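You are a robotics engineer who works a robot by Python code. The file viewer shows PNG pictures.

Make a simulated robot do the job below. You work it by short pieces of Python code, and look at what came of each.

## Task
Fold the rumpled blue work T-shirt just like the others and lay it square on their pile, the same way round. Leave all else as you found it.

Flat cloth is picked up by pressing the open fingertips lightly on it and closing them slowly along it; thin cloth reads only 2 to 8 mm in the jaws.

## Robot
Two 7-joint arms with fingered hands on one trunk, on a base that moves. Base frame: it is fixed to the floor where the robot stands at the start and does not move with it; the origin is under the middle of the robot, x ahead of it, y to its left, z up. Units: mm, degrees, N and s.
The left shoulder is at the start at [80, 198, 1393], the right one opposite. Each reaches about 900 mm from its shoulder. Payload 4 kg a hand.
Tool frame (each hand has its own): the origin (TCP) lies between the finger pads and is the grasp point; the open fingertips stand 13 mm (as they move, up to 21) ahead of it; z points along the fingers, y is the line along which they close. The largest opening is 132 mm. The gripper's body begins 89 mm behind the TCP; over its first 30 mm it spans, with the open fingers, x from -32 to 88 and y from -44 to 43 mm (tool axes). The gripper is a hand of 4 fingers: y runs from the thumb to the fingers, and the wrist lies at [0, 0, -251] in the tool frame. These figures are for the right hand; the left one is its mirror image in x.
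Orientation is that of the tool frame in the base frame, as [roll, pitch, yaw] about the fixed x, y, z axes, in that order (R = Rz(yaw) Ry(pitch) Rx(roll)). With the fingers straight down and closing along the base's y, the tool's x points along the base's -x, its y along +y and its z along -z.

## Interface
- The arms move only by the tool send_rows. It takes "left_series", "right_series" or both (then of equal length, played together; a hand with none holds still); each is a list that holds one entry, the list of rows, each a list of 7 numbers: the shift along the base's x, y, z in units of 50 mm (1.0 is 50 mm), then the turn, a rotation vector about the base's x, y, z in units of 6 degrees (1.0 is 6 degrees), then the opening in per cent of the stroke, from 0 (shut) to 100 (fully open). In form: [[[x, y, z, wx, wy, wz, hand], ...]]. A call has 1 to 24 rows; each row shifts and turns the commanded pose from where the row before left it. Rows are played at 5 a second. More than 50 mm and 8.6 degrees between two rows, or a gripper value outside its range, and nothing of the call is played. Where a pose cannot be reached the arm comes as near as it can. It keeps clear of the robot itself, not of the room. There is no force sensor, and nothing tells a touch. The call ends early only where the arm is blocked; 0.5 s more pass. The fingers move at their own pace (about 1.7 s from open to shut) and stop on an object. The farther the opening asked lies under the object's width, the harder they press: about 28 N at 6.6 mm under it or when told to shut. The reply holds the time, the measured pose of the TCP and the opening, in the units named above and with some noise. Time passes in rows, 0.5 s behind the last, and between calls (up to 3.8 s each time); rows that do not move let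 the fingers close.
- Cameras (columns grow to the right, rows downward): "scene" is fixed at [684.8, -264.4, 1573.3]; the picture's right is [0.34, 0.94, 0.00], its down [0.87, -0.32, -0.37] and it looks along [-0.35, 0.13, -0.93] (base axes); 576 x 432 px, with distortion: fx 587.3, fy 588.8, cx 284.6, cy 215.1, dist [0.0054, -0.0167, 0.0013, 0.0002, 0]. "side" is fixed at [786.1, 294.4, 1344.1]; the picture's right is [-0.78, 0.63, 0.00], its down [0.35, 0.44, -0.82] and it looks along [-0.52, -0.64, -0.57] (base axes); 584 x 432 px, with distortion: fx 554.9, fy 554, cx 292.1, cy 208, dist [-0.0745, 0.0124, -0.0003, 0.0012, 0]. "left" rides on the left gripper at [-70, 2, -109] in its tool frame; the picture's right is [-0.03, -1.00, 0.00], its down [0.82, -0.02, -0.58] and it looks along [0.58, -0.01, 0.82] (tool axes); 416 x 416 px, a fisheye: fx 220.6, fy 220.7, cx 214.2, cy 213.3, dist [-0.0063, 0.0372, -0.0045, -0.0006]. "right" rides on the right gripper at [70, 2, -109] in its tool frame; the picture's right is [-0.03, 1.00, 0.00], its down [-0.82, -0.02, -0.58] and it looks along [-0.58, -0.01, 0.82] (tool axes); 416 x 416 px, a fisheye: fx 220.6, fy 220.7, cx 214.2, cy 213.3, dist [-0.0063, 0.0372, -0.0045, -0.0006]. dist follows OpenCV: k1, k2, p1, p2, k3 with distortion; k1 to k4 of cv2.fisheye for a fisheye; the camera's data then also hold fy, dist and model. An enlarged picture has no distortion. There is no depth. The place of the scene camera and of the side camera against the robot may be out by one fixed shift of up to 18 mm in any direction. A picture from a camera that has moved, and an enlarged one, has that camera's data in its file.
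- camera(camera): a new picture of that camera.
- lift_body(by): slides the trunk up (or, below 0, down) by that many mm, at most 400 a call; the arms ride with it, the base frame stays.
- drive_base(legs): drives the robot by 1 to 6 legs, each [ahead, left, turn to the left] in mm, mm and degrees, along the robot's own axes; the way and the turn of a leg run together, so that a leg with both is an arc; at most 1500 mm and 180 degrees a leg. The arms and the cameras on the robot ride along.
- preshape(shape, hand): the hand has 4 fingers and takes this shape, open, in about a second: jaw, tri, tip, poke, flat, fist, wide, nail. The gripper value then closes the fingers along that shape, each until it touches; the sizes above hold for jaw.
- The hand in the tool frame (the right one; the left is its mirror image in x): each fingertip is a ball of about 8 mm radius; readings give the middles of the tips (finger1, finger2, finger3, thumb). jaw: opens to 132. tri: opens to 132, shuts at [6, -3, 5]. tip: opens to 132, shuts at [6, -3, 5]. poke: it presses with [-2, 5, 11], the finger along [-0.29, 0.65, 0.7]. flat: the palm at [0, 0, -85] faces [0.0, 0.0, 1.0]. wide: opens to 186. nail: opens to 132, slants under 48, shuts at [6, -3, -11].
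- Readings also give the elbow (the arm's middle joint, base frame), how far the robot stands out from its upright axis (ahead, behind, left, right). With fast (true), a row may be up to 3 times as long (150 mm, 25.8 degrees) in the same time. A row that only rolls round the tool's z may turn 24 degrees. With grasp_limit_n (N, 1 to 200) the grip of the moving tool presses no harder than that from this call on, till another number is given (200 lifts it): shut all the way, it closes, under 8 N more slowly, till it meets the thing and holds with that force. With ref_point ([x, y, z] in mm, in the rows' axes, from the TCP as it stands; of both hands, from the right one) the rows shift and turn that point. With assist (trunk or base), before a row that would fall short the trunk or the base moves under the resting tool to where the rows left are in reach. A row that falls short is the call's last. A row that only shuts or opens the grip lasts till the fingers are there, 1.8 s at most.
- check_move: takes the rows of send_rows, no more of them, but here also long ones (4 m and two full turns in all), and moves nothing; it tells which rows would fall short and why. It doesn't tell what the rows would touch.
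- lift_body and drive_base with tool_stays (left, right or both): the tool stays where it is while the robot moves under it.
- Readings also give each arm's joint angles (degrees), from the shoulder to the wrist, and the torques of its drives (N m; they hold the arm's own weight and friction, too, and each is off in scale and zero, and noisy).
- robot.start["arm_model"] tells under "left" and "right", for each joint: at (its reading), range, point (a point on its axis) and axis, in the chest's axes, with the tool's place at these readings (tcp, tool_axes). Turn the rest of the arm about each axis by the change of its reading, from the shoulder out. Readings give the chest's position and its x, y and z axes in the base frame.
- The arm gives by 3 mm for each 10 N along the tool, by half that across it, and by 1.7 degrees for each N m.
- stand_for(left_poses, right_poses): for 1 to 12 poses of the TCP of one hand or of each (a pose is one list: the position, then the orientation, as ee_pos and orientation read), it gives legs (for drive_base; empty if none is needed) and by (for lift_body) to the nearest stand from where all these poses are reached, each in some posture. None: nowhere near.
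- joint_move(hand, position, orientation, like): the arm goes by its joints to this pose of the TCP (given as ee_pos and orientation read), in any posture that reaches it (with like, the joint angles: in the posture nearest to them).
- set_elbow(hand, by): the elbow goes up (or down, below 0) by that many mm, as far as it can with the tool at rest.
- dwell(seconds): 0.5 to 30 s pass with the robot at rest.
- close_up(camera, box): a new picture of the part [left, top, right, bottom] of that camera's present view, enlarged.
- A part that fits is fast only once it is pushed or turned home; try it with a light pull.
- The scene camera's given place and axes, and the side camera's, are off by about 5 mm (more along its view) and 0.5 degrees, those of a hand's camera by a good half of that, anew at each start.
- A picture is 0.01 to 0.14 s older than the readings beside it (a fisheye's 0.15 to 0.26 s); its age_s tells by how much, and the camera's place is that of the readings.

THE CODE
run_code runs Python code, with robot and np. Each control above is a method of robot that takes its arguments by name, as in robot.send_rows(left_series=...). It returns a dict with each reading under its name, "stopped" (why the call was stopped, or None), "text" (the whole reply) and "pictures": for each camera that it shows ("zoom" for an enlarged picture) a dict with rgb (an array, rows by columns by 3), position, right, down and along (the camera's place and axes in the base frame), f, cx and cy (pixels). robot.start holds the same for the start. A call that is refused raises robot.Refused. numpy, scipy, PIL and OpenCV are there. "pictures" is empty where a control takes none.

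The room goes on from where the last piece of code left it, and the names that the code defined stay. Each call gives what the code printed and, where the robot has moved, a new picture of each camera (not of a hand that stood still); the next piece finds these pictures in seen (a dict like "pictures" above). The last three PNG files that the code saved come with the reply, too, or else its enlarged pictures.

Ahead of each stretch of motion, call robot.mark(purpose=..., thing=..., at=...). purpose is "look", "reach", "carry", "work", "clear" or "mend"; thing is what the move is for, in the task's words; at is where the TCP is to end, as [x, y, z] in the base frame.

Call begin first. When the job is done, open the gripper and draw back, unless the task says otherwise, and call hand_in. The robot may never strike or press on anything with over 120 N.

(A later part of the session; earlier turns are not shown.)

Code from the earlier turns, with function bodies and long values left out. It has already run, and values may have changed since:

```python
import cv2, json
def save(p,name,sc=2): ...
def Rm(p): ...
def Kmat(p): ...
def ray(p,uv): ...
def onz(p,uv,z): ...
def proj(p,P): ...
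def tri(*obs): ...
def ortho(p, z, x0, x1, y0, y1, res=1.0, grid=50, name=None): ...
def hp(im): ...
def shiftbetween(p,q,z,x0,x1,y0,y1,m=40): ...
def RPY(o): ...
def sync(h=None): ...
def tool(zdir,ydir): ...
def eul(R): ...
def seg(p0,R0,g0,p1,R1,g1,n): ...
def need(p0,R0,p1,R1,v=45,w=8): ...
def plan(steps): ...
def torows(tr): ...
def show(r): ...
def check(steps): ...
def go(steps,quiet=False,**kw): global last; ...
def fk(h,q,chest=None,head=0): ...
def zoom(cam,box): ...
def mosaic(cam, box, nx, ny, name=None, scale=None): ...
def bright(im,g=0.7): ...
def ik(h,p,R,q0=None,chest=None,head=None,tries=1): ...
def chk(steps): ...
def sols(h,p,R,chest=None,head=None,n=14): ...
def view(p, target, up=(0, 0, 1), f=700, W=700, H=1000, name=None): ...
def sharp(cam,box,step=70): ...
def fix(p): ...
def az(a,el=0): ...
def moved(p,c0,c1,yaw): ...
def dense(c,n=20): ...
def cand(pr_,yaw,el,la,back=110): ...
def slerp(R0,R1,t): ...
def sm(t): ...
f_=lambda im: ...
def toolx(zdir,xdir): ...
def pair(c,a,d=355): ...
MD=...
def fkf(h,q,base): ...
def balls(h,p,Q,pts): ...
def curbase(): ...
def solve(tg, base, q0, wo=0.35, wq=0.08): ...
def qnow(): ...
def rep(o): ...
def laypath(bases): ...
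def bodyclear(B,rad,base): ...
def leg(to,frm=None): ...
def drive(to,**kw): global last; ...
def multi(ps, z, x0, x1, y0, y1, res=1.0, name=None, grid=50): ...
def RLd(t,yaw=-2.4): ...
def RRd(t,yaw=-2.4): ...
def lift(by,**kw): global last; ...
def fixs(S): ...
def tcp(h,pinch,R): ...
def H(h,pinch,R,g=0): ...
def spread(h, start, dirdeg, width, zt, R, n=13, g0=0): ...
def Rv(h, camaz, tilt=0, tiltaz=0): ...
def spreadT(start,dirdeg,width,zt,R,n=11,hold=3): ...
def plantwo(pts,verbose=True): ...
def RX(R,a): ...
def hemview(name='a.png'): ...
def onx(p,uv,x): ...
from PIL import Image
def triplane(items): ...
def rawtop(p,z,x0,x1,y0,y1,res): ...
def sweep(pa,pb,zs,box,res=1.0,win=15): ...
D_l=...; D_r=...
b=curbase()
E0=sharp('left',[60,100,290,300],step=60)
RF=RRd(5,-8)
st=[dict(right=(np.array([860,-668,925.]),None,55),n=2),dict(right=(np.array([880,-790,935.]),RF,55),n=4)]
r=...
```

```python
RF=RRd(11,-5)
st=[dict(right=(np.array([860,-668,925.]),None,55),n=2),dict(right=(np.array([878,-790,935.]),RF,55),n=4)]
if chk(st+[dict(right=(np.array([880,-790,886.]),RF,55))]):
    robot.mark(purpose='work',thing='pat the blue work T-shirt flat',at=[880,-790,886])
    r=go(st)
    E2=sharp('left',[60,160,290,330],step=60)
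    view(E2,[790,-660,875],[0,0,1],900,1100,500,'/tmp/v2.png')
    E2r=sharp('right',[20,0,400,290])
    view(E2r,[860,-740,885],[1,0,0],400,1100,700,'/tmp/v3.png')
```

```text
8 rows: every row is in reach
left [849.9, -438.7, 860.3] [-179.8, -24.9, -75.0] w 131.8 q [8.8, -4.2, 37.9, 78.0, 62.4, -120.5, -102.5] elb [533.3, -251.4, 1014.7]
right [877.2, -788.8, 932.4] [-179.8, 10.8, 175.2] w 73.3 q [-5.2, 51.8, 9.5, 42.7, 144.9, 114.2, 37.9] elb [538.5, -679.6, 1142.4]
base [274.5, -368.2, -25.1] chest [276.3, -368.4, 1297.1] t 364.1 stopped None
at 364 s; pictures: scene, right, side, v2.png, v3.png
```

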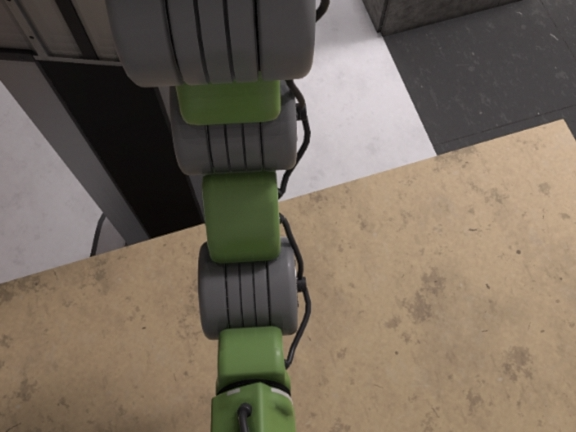

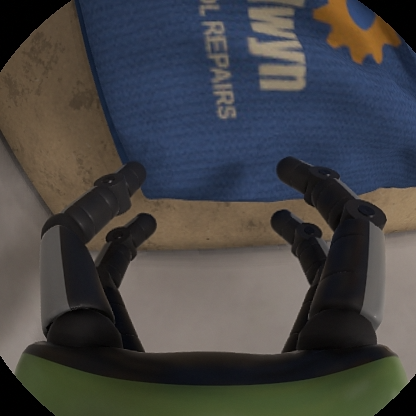

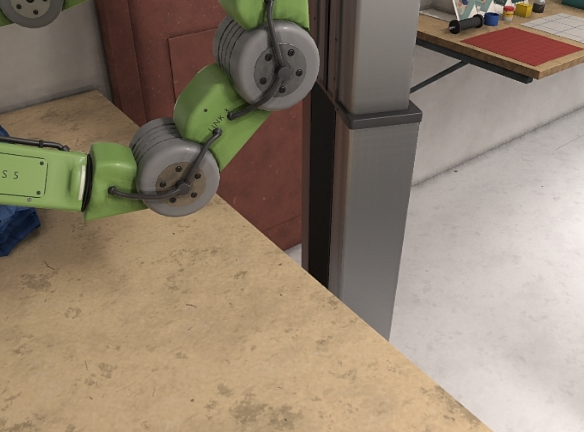

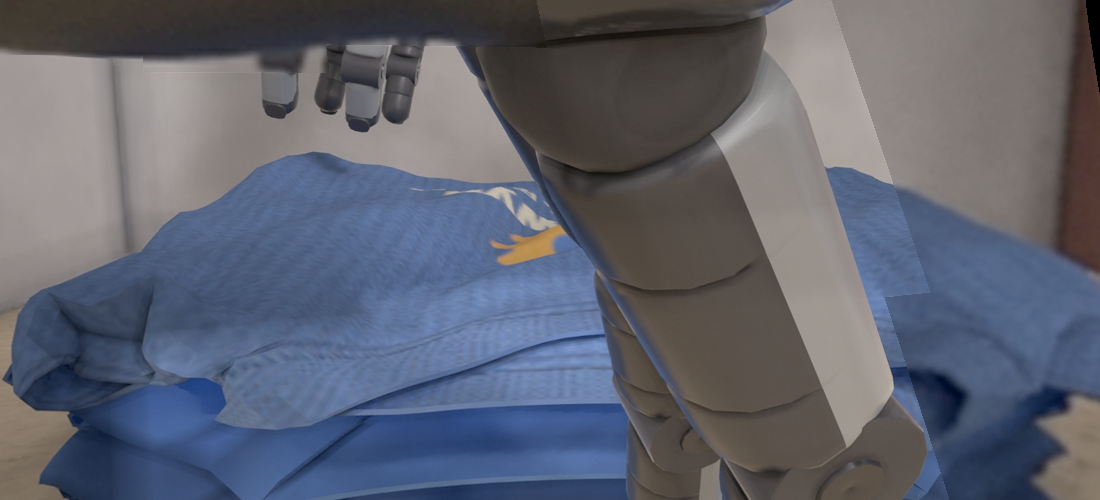

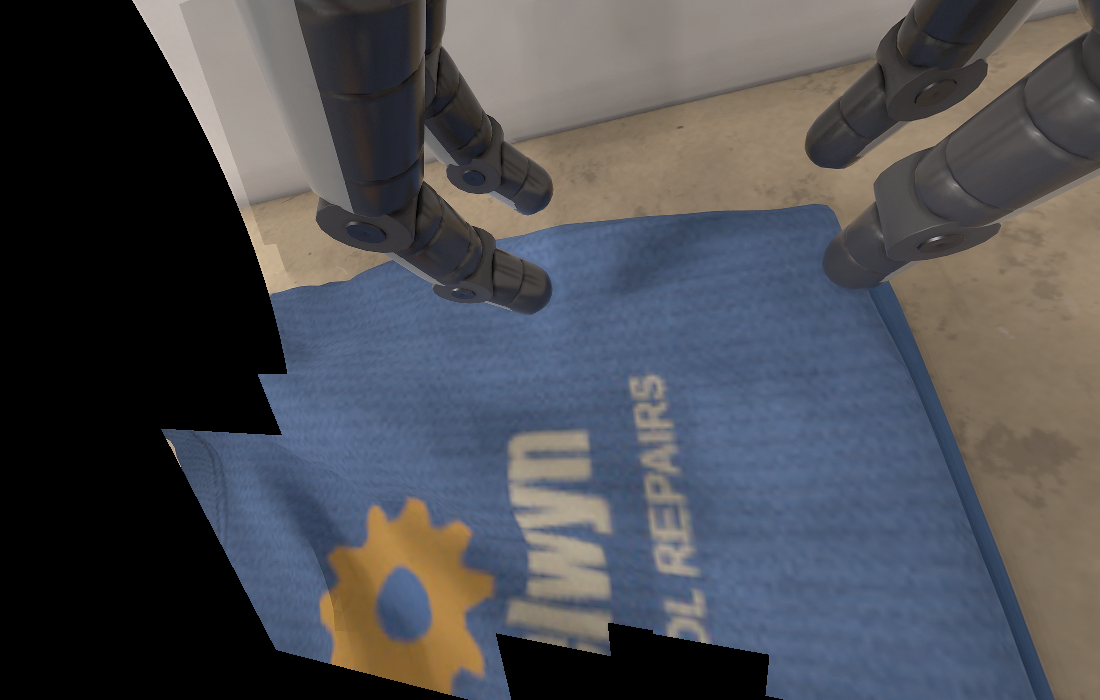

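```python
RF=RRd(13,-5)
st=[dict(right=(np.array([882,-815,922.]),RF,28),n=3),dict(right=(np.array([884,-818,881.]),RF,28),n=4),dict(right=(None,None,None),n=3),dict(right=(np.array([880,-816,930.]),RF,28),n=3)]
if chk(st):
    robot.mark(purpose='work',thing='press the fold of the blue work T-shirt',at=[884,-818,881])
    r=go(st)
    E3=sharp('left',[60,160,290,330],step=60)
    view(E3,[790,-660,875],[0,0,1],900,1100,500,'/tmp/v2.png')
    E3r=sharp('right',[20,0,400,290])
    view(E3r,[860,-780,885],[1,0,0],400,1100,700,'/tmp/v3.png')
```

```text
13 rows: every row is in reach
left [849.9, -438.7, 860.4] [-179.8, -24.9, -75.0] w 131.8 q [8.8, -4.2, 37.9, 78.0, 62.4, -120.5, -102.5] elb [533.3, -251.4, 1014.7]
right [878.6, -815.4, 928.3] [179.9, 13.2, 175.1] w 37.6 q [-2.6, 52.5, 7.9, 42.2, 148.8, 109.4, 37.8] elb [537.1, -695.6, 1142.7]
base [274.5, -368.2, -25.1] chest [276.2, -368.4, 1297.1] t 367.2 stopped None
at 367 s; pictures: scene, right, side, v2.png, v3.png
```

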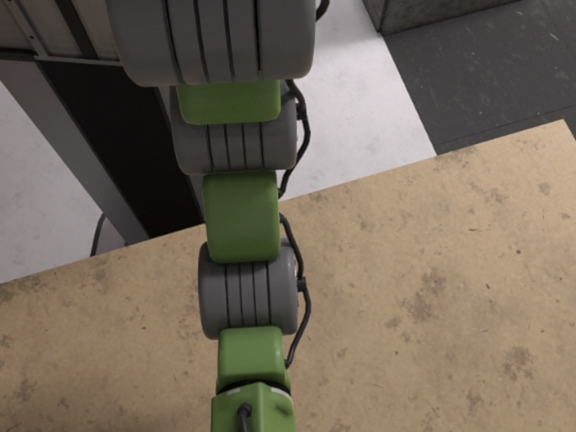

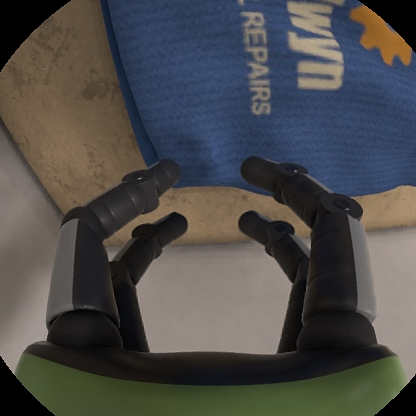

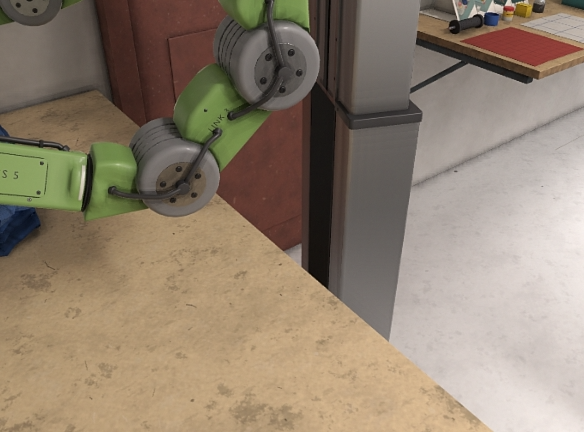

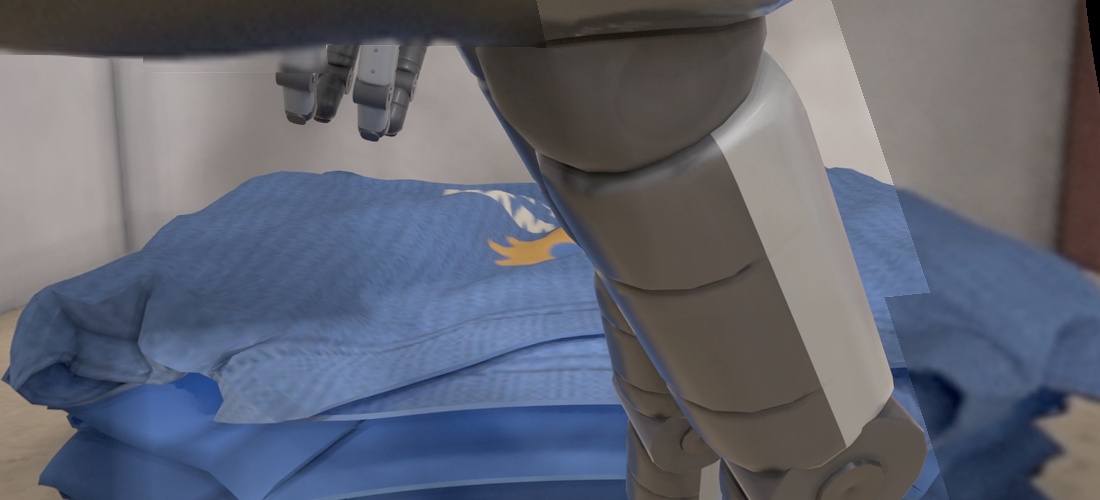

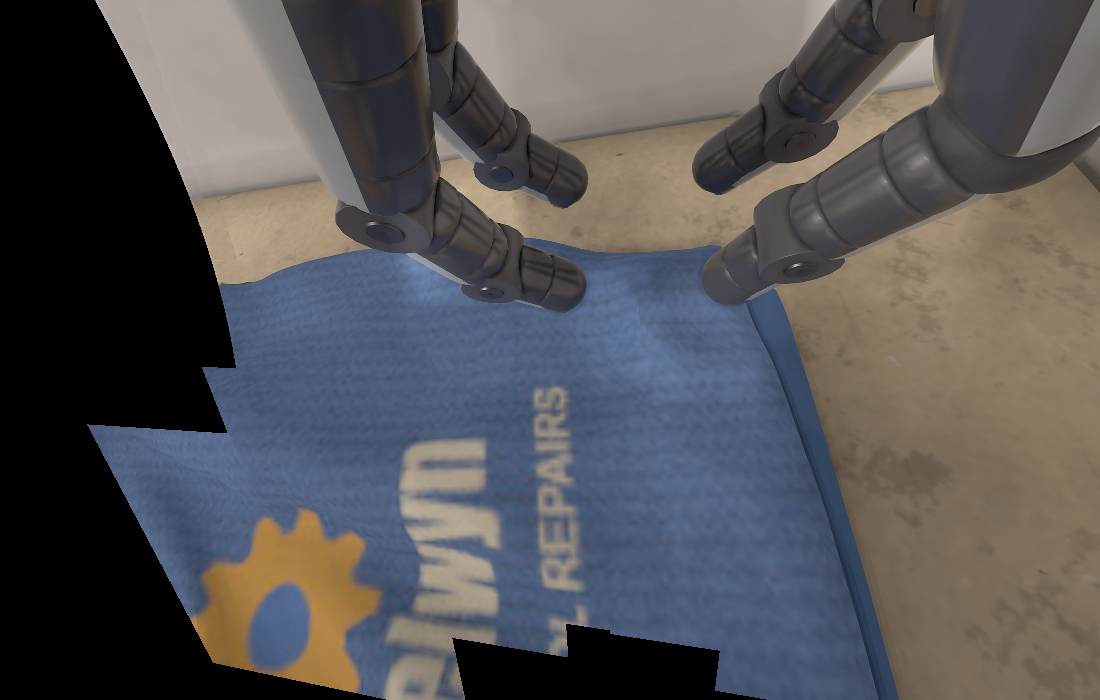

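```python
RN=RRd(0,-3)
st=[dict(right=(np.array([662,-820,930.]),RN,28),n=6),dict(right=(np.array([662,-820,881.]),RN,28),n=4),dict(right=(None,None,None),n=3),dict(right=(np.array([662,-818,930.]),RN,30),n=3)]
st2=[dict(right=(np.array([735,-700,1050.]),RRd(8,0),100))]
if chk(st+st2):
    robot.mark(purpose='work',thing='press the fold of the blue work T-shirt',at=[662,-820,881])
    r=go(st)
    E4=sharp('left',[30,160,290,330],step=60)
    view(E4,[770,-660,875],[0,0,1],800,1100,500,'/tmp/v2.png')
    E4r=sharp('right',[60,0,416,290])
    view(E4r,[670,-760,875],[0,0,1],400,1100,700,'/tmp/v3.png')
```

```text
21 rows: every row is in reach
left [849.7, -438.8, 860.4] [-179.8, -24.9, -75.0] w 131.8 q [8.8, -4.1, 37.9, 77.9, 62.4, -120.4, -102.5] elb [535.9, -253.1, 1011.7]
right [660.7, -817.0, 928.8] [179.9, -0.1, 177.4] w 38.9 q [5.8, 4.1, 54.6, 58.6, 108.5, 161.1, -9.5] elb [408.5, -672.2, 1072.4]
base [274.5, -368.2, -25.1] chest [275.4, -369.4, 1297.1] t 370.9 stopped None
at 371 s; pictures: scene, right, side, v2.png, v3.png
```

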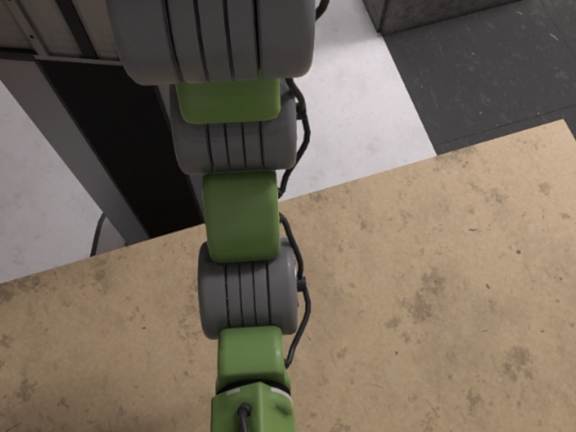

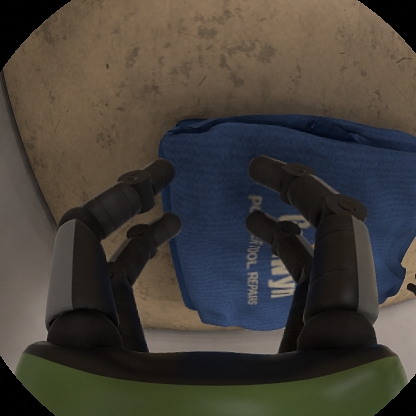

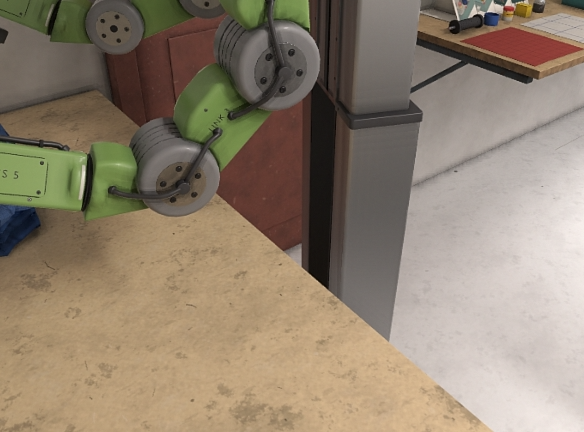

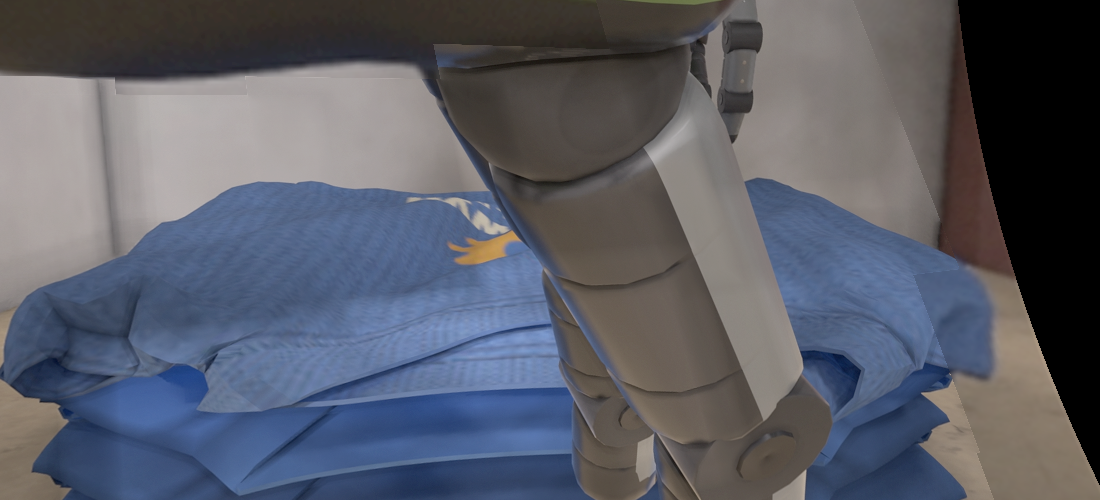

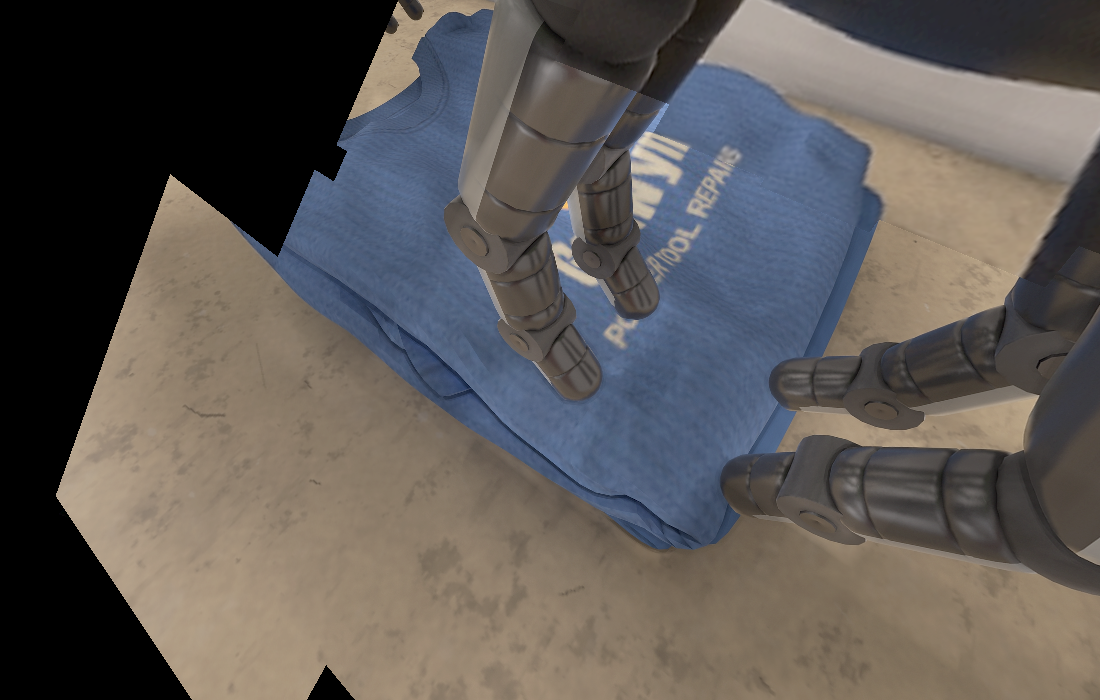

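```python
robot.mark(purpose='clear',thing='blue work T-shirt on the pile',at=[670,-710,1090])
r=lift(130)
st=[dict(right=(np.array([670,-710,1090.]),RRd(5,0),100),left=(np.array([780,-340,1040.]),Rv('left',100,25,-80),100),n=6)]
if chk(st):
    r=go(st)
    F_r=sharp('right',[50,40,380,290]); F_l=sharp('left',[90,80,320,290])
    im=multi([F_r],882,580,980,-930,-470,res=0.5)
    pile=np.array([(648,-548),(638,-858),(901,-874),(923,-555),(858,-520),(714,-512)],float)
    pts=np.stack([(-470-pile[:,1])/0.5,(980-pile[:,0])/0.5],1).astype(np.int32)
    im=im.copy(); cv2.polylines(im,[pts],True,(255,60,60),1); Image.fromarray(im).save('/tmp/F_r.png')
    view(F_l,[780,-660,865],[0,0,1],1200,1100,750,'/tmp/v2.png')
```

```text
6 rows: every row is in reach
left [778.5, -338.1, 1041.1] [179.7, -25.0, -80.0] w 131.9 q [23.1, -23.2, 53.7, 89.1, 85.8, -146.7, -97.4] elb [478.7, -223.5, 1150.7]
right [671.0, -710.7, 1089.3] [-180.0, 5.0, 179.6] w 130.2 q [-6.4, -10.2, 67.3, 66.0, 106.5, 165.0, -2.4] elb [383.5, -623.6, 1201.5]
base [274.5, -368.2, -25.1] chest [275.3, -369.3, 1430.0] t 375.4 stopped None
at 375 s; pictures: scene, right, left, side, F_r.png, v2.png
```

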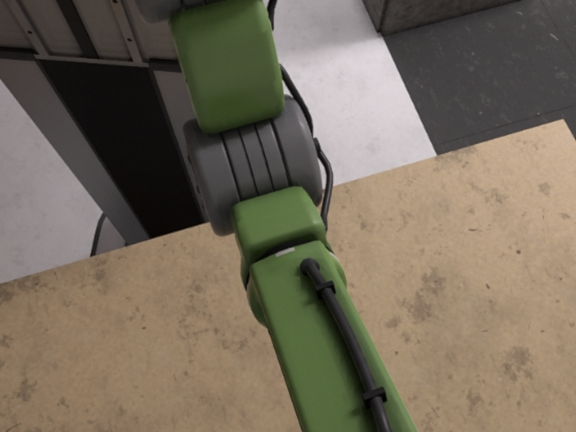

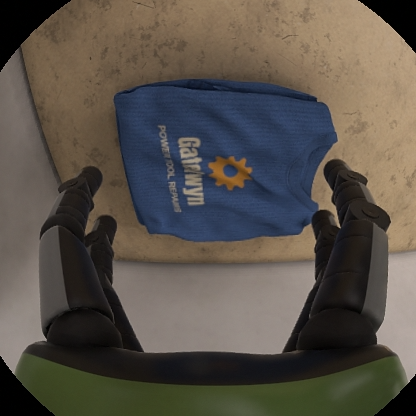

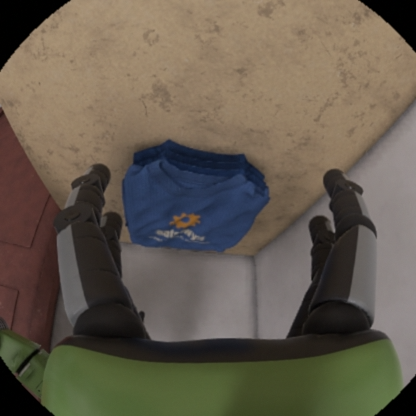

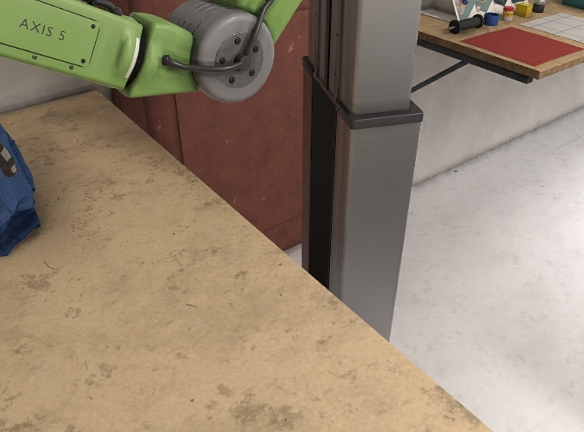

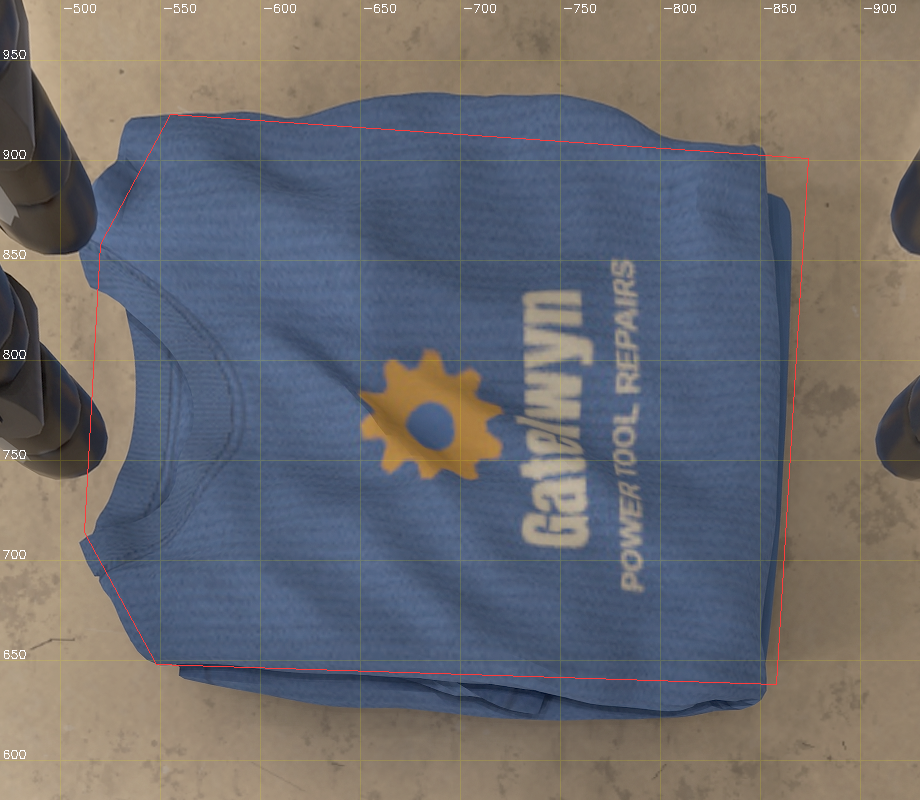

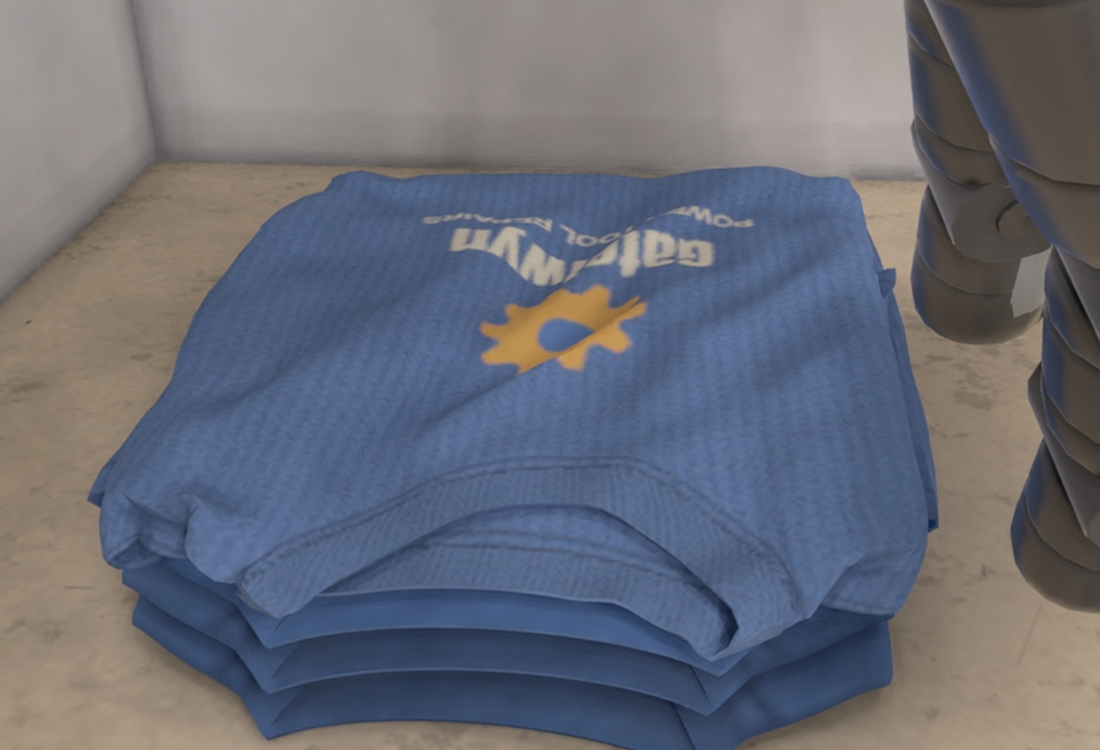

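```python
def vray(p,target,up,f,W,H,uv):
    o=np.array(p['position'],float); a=np.array(target,float)-o; a/=np.linalg.norm(a); rt=np.cross(a,up); rt/=np.linalg.norm(rt); dn=np.cross(a,rt)
    d=a+rt*(uv[0]-W/2)/f+dn*(uv[1]-H/2)/f; return o,d/np.linalg.norm(d)
def meet(rays):
    A=np.zeros((3,3)); b=np.zeros(3)
    for o,d in rays: M=np.eye(3)-np.outer(d,d); A+=M; b+=M@o
    X=np.linalg.solve(A,b); return X.round(1),[round(float(np.linalg.norm(np.cross(X-o,d))),1) for o,d in rays]
up=[0,0,1]
print('far hem',meet([vray(F_l,[780,-660,865],up,1200,1100,750,(88,497)),vray(D_l,[905,-560,875],up,2200,900,700,(250,323)),vray(E3,[790,-660,875],up,900,1100,500,(3,378))]))
def pray(p,z,uv,x1=980,y1=-470,res=.5):
    o=np.array(p['position'],float); d=np.array([x1-uv[1]*res,y1-uv[0]*res,z])-o; return o,d/np.linalg.norm(d)
print('near hem',meet([vray(F_l,[780,-660,865],up,1200,1100,750,(937,527)),pray(F_r,882,(180,674))]))
print('sleeve tip',meet([vray(F_l,[780,-660,865],up,1200,1100,750,(895,270)),pray(F_r,882,(540,715))]))
print('far fold',meet([vray(F_l,[780,-660,865],up,1200,1100,750,(338,176)),pray(F_r,882,(762,148))]))
print('near fold',meet([vray(F_l,[780,-660,865],up,1200,1100,750,(850,179)),pray(F_r,882,(763,697))]))
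print('pile far fold',meet([pray(D_r,888,(783,200)),pray(F_r,882,(788,200)),vray(E3r,[860,-780,885],[1,0,0],400,1100,700,(775,290))]))
multi([E2r],870,780,980,-900,-600,res=0.35,name='/tmp/v1.png')
multi([F_l],866,580,980,-930,-470,res=0.5,name='/tmp/v2.png')
print(F_r['position'],F_l['position'],E2r['position'])
```

```text
far hem (array([ 944.3, -579.2,  855.7]), [0.6, 1.0, 0.5])
near hem (array([ 646.2, -555. ,  870.5]), [1.4, 1.4])
sleeve tip (array([ 624.1, -740.8,  878.4]), [1.4, 1.4])
far fold (array([ 906.7, -851.6,  879.5]), [1.3, 1.3])
near fold (array([ 629.8, -850.5,  882.7]), [1.7, 1.7])
pile far fold (array([ 886. , -868.2,  875.3]), [2.1, 0.9, 2.5])
[ 592.  -706.9 1192. ] [ 759.1 -231.4 1108.8] [ 788.  -779.4 1027.2]
at 375 s; pictures: v1.png, v2.png
```

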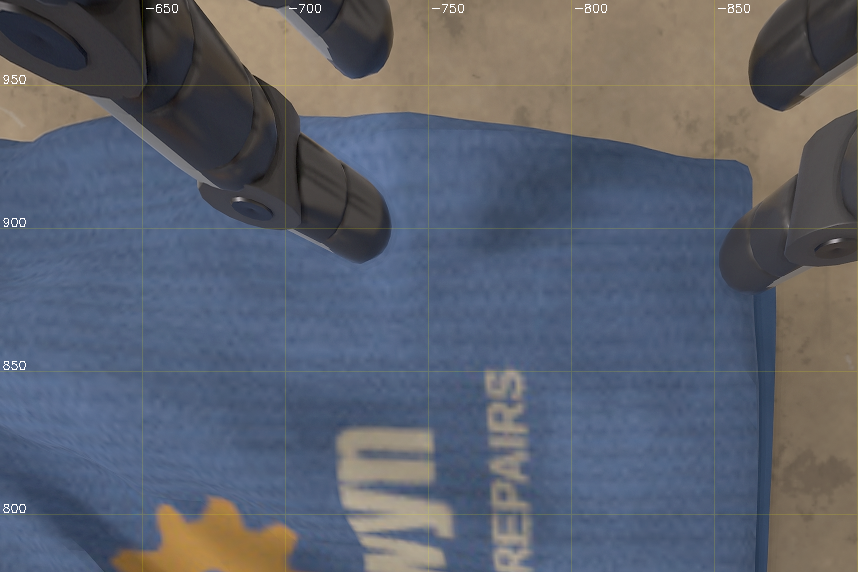

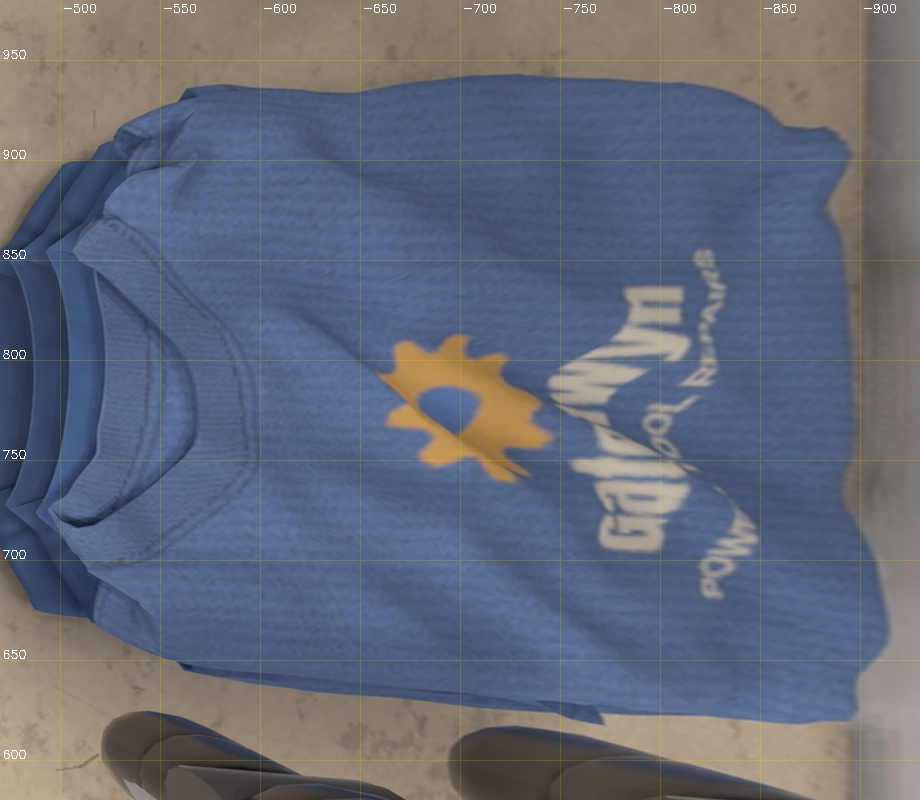

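```python
b=curbase()
for h in MD: print(h,MD[h]['rg'].tolist())
for dz in [-140,-180]:
  for lt,lx in [(6,-40),(3,-45)]:
    for rx in [0,-20,-40]:
        RLn=RX(RLd(lt,-3),lx); RRn=RX(RRd(0,-3),rx)
        bb=list(b); bb[3]+=dz
        o=solve({'left':(np.array([992,-625,862.]),RLn,1.0),'right':(np.array([585,-745,862.]),RRn,1.0)},bb,qnow())
        print(dz,lt,lx,rx,[(round(o[h]['err'],1),round(o[h]['dev'],1),o[h]['q'].round(0).tolist()) for h in ('left','right')],round(o['gap']))
```

```text
left [[-107.0, 107.0], [-66.0, 124.0], [-26.0, 95.0], [2.0, 147.0], [-164.0, 164.0], [-164.0, 164.0], [-172.0, 172.0]]
right [[-107.0, 107.0], [-66.0, 124.0], [-26.0, 95.0], [2.0, 147.0], [-164.0, 164.0], [-164.0, 164.0], [-172.0, 172.0]]
-140 6 -40 0 [(np.float64(0.1), np.float64(1.4), [1.0, 44.0, 10.0, 32.0, 58.0, -77.0, -54.0]), (np.float64(0.5), np.float64(4.6), [2.0, -17.0, 43.0, 94.0, 114.0, 154.0, 1.0])] 278
-140 6 -40 -20 [(np.float64(0.1), np.float64(1.4), [1.0, 44.0, 10.0, 32.0, 58.0, -77.0, -54.0]), (np.float64(0.0), np.float64(0.8), [-11.0, -20.0, 44.0, 93.0, 102.0, 145.0, 13.0])] 203
-140 6 -40 -40 [(np.float64(0.1), np.float64(1.4), [1.0, 44.0, 10.0, 32.0, 58.0, -77.0, -54.0]), (np.float64(0.0), np.float64(0.9), [-24.0, -25.0, 45.0, 88.0, 91.0, 131.0, 32.0])] 136
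-140 3 -45 0 [(np.float64(0.2), np.float64(2.0), [2.0, 48.0, 6.0, 29.0, 65.0, -76.0, -60.0]), (np.float64(0.5), np.float64(4.6), [2.0, -17.0, 43.0, 94.0, 114.0, 154.0, 1.0])] 285
-140 3 -45 -20 [(np.float64(0.2), np.float64(2.0), [2.0, 48.0, 6.0, 29.0, 65.0, -76.0, -60.0]), (np.float64(0.0), np.float64(0.8), [-11.0, -20.0, 44.0, 93.0, 102.0, 145.0, 13.0])] 211
-140 3 -45 -40 [(np.float64(0.2), np.float64(2.0), [2.0, 48.0, 6.0, 29.0, 65.0, -76.0, -60.0]), (np.float64(0.0), np.float64(0.9), [-24.0, -25.0, 45.0, 88.0, 91.0, 131.0, 32.0])] 146
-180 6 -40 0 [(np.float64(0.1), np.float64(1.1), [1.0, 42.0, 16.0, 36.0, 59.0, -84.0, -47.0]), (np.float64(0.8), np.float64(11.4), [0.0, -20.0, 44.0, 102.0, 109.0, 156.0, -1.0])] 268
-180 6 -40 -20 [(np.float64(0.1), np.float64(1.1), [1.0, 42.0, 16.0, 36.0, 59.0, -84.0, -47.0]), (np.float64(0.1), np.float64(1.8), [-12.0, -24.0, 53.0, 93.0, 94.0, 151.0, 6.0])] 199
-180 6 -40 -40 [(np.float64(0.1), np.float64(1.1), [1.0, 42.0, 16.0, 36.0, 59.0, -84.0, -47.0]), (np.float64(0.0), np.float64(0.8), [-24.0, -25.0, 49.0, 91.0, 83.0, 140.0, 21.0])] 133
-180 3 -45 0 [(np.float64(0.1), np.float64(1.3), [2.0, 44.0, 13.0, 33.0, 66.0, -83.0, -52.0]), (np.float64(0.8), np.float64(11.4), [0.0, -20.0, 44.0, 102.0, 109.0, 156.0, -1.0])] 276
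-180 3 -45 -20 [(np.float64(0.1), np.float64(1.3), [2.0, 44.0, 13.0, 33.0, 66.0, -83.0, -52.0]), (np.float64(0.1), np.float64(1.8), [-12.0, -24.0, 53.0, 93.0, 94.0, 151.0, 6.0])] 207
-180 3 -45 -40 [(np.float64(0.1), np.float64(1.3), [2.0, 44.0, 13.0, 33.0, 66.0, -83.0, -52.0]), (np.float64(0.0), np.float64(0.8), [-24.0, -25.0, 49.0, 91.0, 83.0, 140.0, 21.0])] 142
at 375 s; pictures: none, as the robot has not moved
```

```python
RLn=RX(RLd(6,-3),-42); RRn=RX(RRd(0,-3),-30)
st=[dict(left=(np.array([1000,-622,1014.]),RLn,0),right=(np.array([572,-765,1014.]),RRn,0))]
if chk(st):
    robot.mark(purpose='reach',thing='side edges of the blue work T-shirt',at=[1000,-622,864])
    r=go(st)
    G_l=sharp('left',[60,0,380,220]); G_r=sharp('right',[60,100,380,300])
    multi([G_l],862,820,1020,-800,-490,res=0.3,name='/tmp/v1.png')
    view(G_r,[635,-720,865],[0,0,1],800,1100,600,'/tmp/v2.png')
```

```text
11 rows: every row is in reach
left [998.8, -620.1, 1014.0] [137.3, -6.5, 2.0] w 0.0 q [2.2, 47.9, 11.6, 25.1, 61.6, -76.5, -57.7] elb [692.7, -335.2, 1262.4]
right [573.9, -766.0, 1014.3] [-150.1, 1.5, 177.5] w 0.1 q [-14.2, -29.5, 54.4, 88.2, 101.0, 132.2, 23.8] elb [280.6, -585.8, 1147.1]
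base [274.5, -368.2, -25.1] chest [274.0, -369.5, 1430.2] t 379.0 stopped None
at 379 s; pictures: scene, right, left, side, v1.png, v2.png
```

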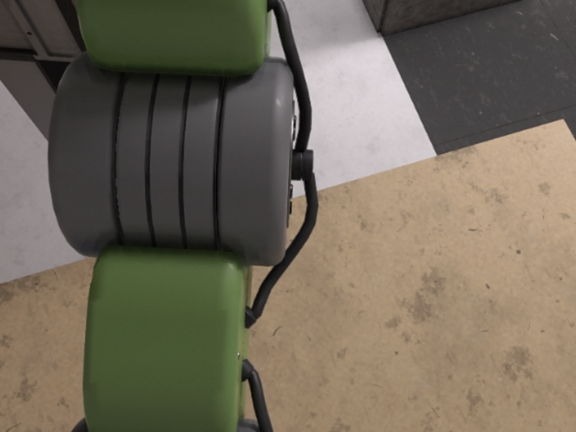

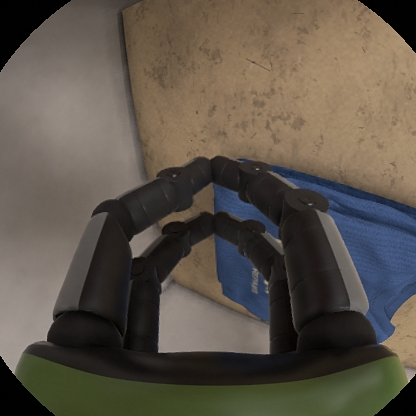

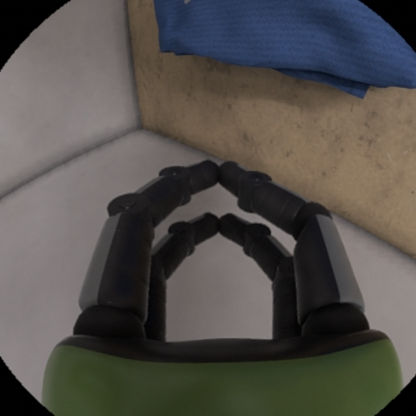

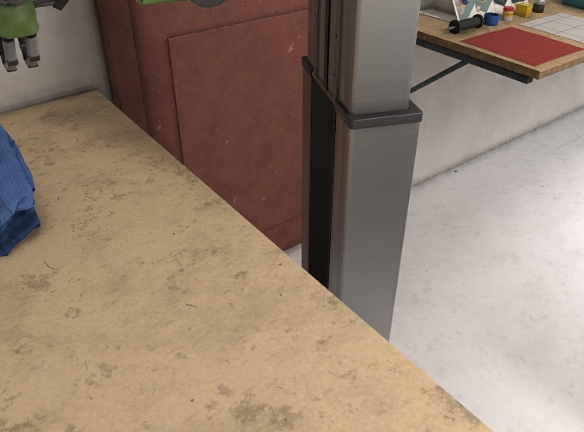

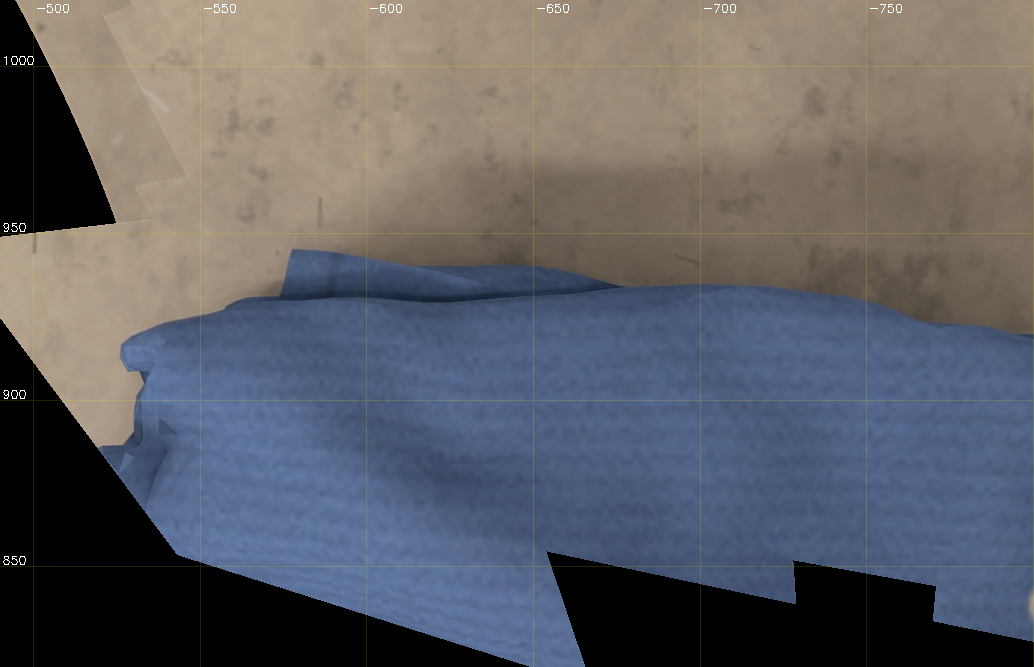

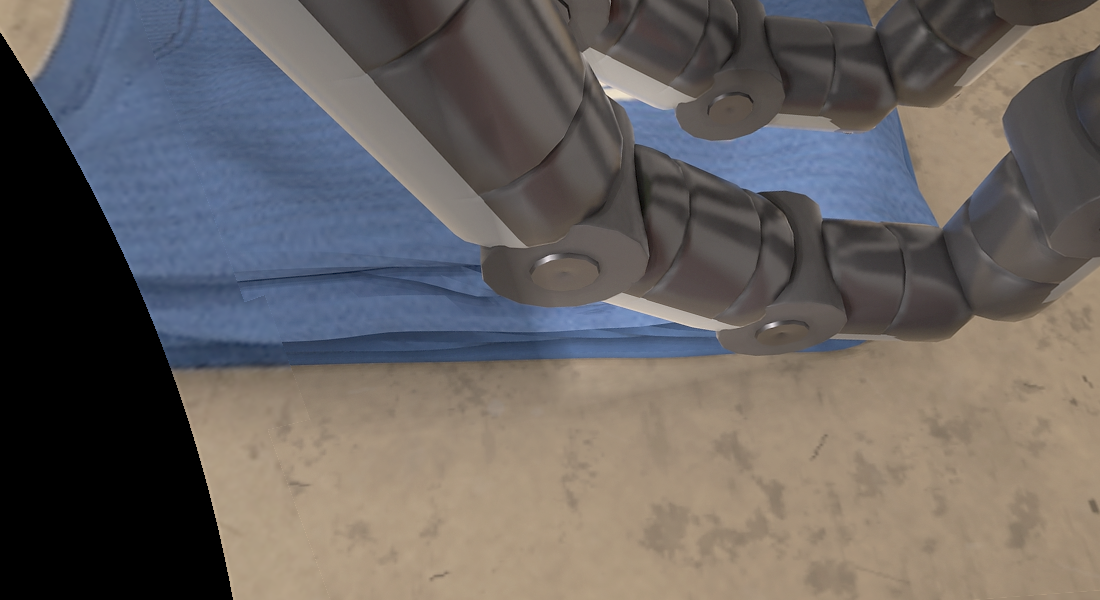

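```python
r=lift(-150); show(r)
print({k:r[k] for k in r if 'finger' in k or 'tip' in k})
H_l=sharp('left',[40,0,380,260]); H_r=sharp('right',[60,100,400,300])
view(H_l,[945,-625,860],[1,0,0],600,1000,700,'/tmp/v1.png')
view(H_r,[635,-720,862],[0,0,1],600,1100,600,'/tmp/v2.png')
print(H_l['position'],H_r['position'])
```

```text
left [999.7, -620.5, 864.7] [137.3, -6.6, 1.9] w 0.0 q [2.2, 48.8, 9.9, 25.9, 61.5, -76.3, -57.9] elb [691.7, -332.2, 1114.5]
right [573.4, -765.2, 866.2] [-150.0, 1.7, 177.4] w 0.1 q [-14.2, -28.9, 53.3, 88.9, 100.9, 132.3, 23.7] elb [282.2, -583.7, 995.5]
base [274.5, -368.2, -25.1] chest [274.4, -369.1, 1280.6] t 381.3 stopped None
{'left_fingertips': [[-18.2, 4.7, 4.7], [17.7, 3.8, 3.7], [17.8, -5.8, 3.4], [-18.2, -4.1, 4.2]], 'right_fingertips': [[17.8, 5.3, 5.4], [-18.0, 5.0, 5.5], [-17.6, -4.0, 5.3], [18.1, -3.9, 3.6]]}
[ 918.6 -551.2  936.6] [ 504.7 -705.7  956.3]
at 381 s; pictures: scene, right, left, side, v1.png, v2.png
```

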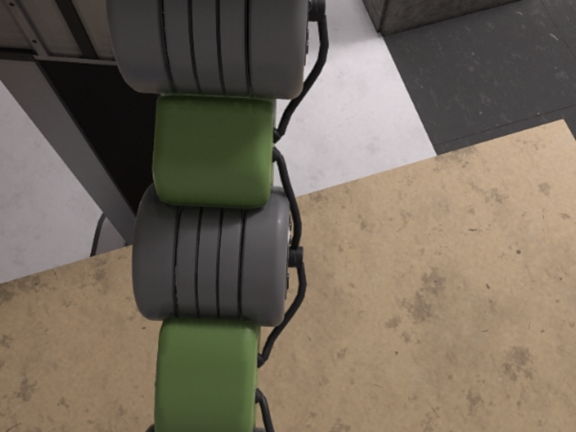

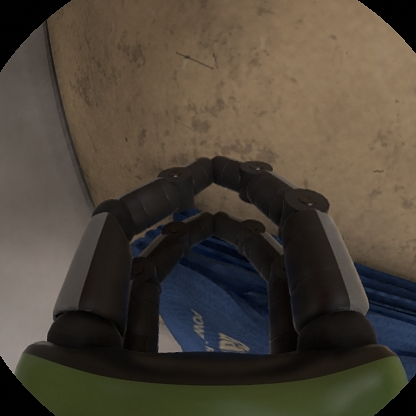

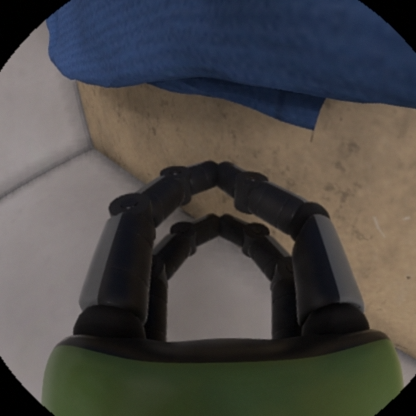

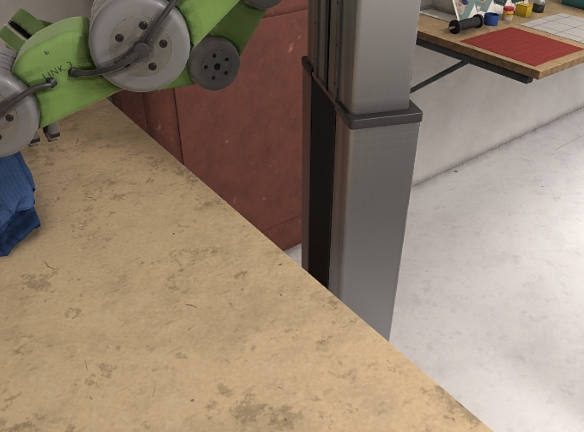

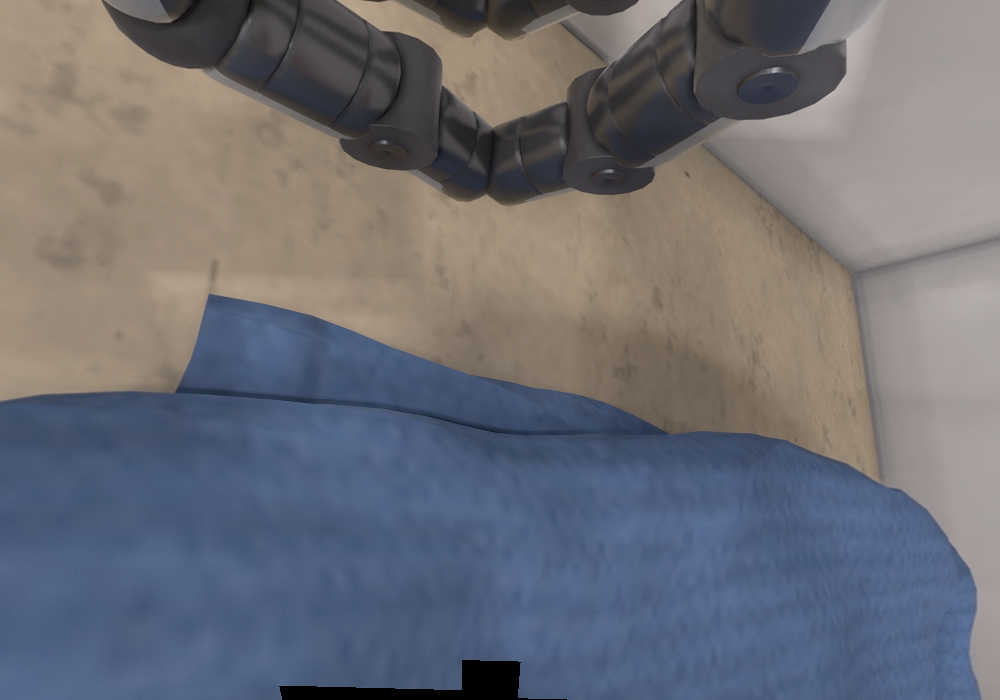

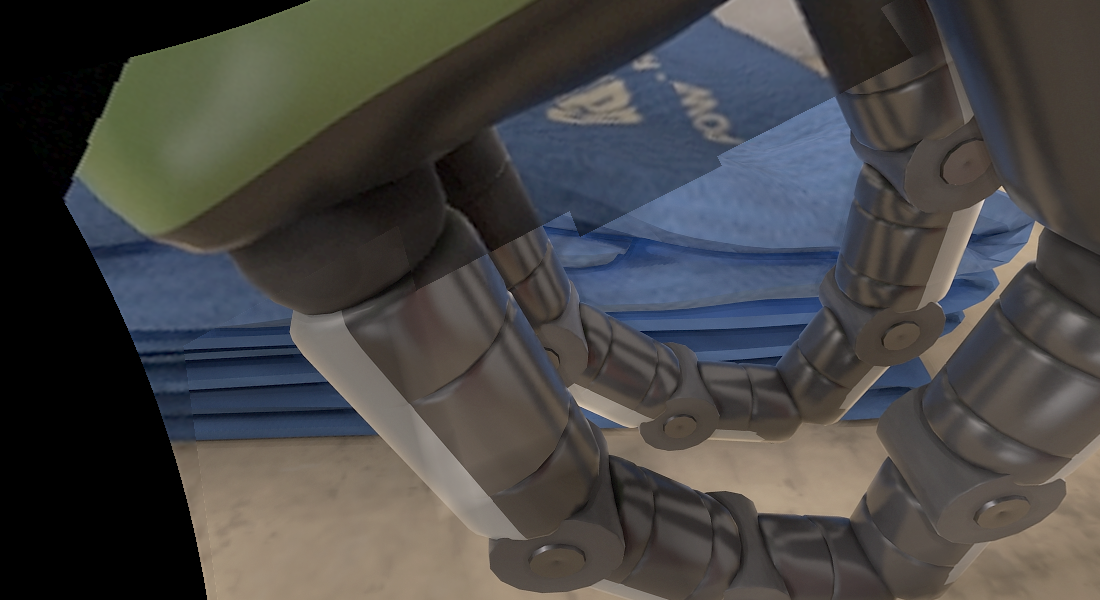

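```python
robot.mark(purpose='work',thing='square the blue work T-shirt on the pile',at=[949,-638,867])
st=[dict(left=(np.array([976,-638,867.]),None,0),right=(np.array([592,-765,870.]),None,0),n=2),dict(left=(np.array([949,-638,867.]),None,0),right=(np.array([613,-765,870.]),None,0),n=5)]
if chk(st):
    r=go(st)
    I_l=sharp('left',[40,0,380,260]); I_r=sharp('right',[60,100,400,300])
    view(I_l,[925,-630,860],[1,0,0],600,1000,700,'/tmp/v1.png')
    view(I_r,[640,-730,862],[0,0,1],500,1100,600,'/tmp/v2.png')
```

```text
7 rows: every row is in reach
left [948.8, -637.3, 867.7] [137.5, -6.7, 1.9] w 0.0 q [-1.5, 30.3, 24.7, 38.8, 60.0, -82.5, -46.3] elb [643.0, -329.9, 1071.7]
right [614.1, -766.7, 868.6] [-149.9, 1.8, 177.4] w 0.1 q [-15.5, -20.7, 52.1, 81.7, 100.3, 132.7, 24.6] elb [317.3, -587.9, 995.9]
base [274.5, -368.2, -25.1] chest [274.7, -369.0, 1280.7] t 383.0 stopped None
at 383 s; pictures: scene, right, left, side, v1.png, v2.png
```

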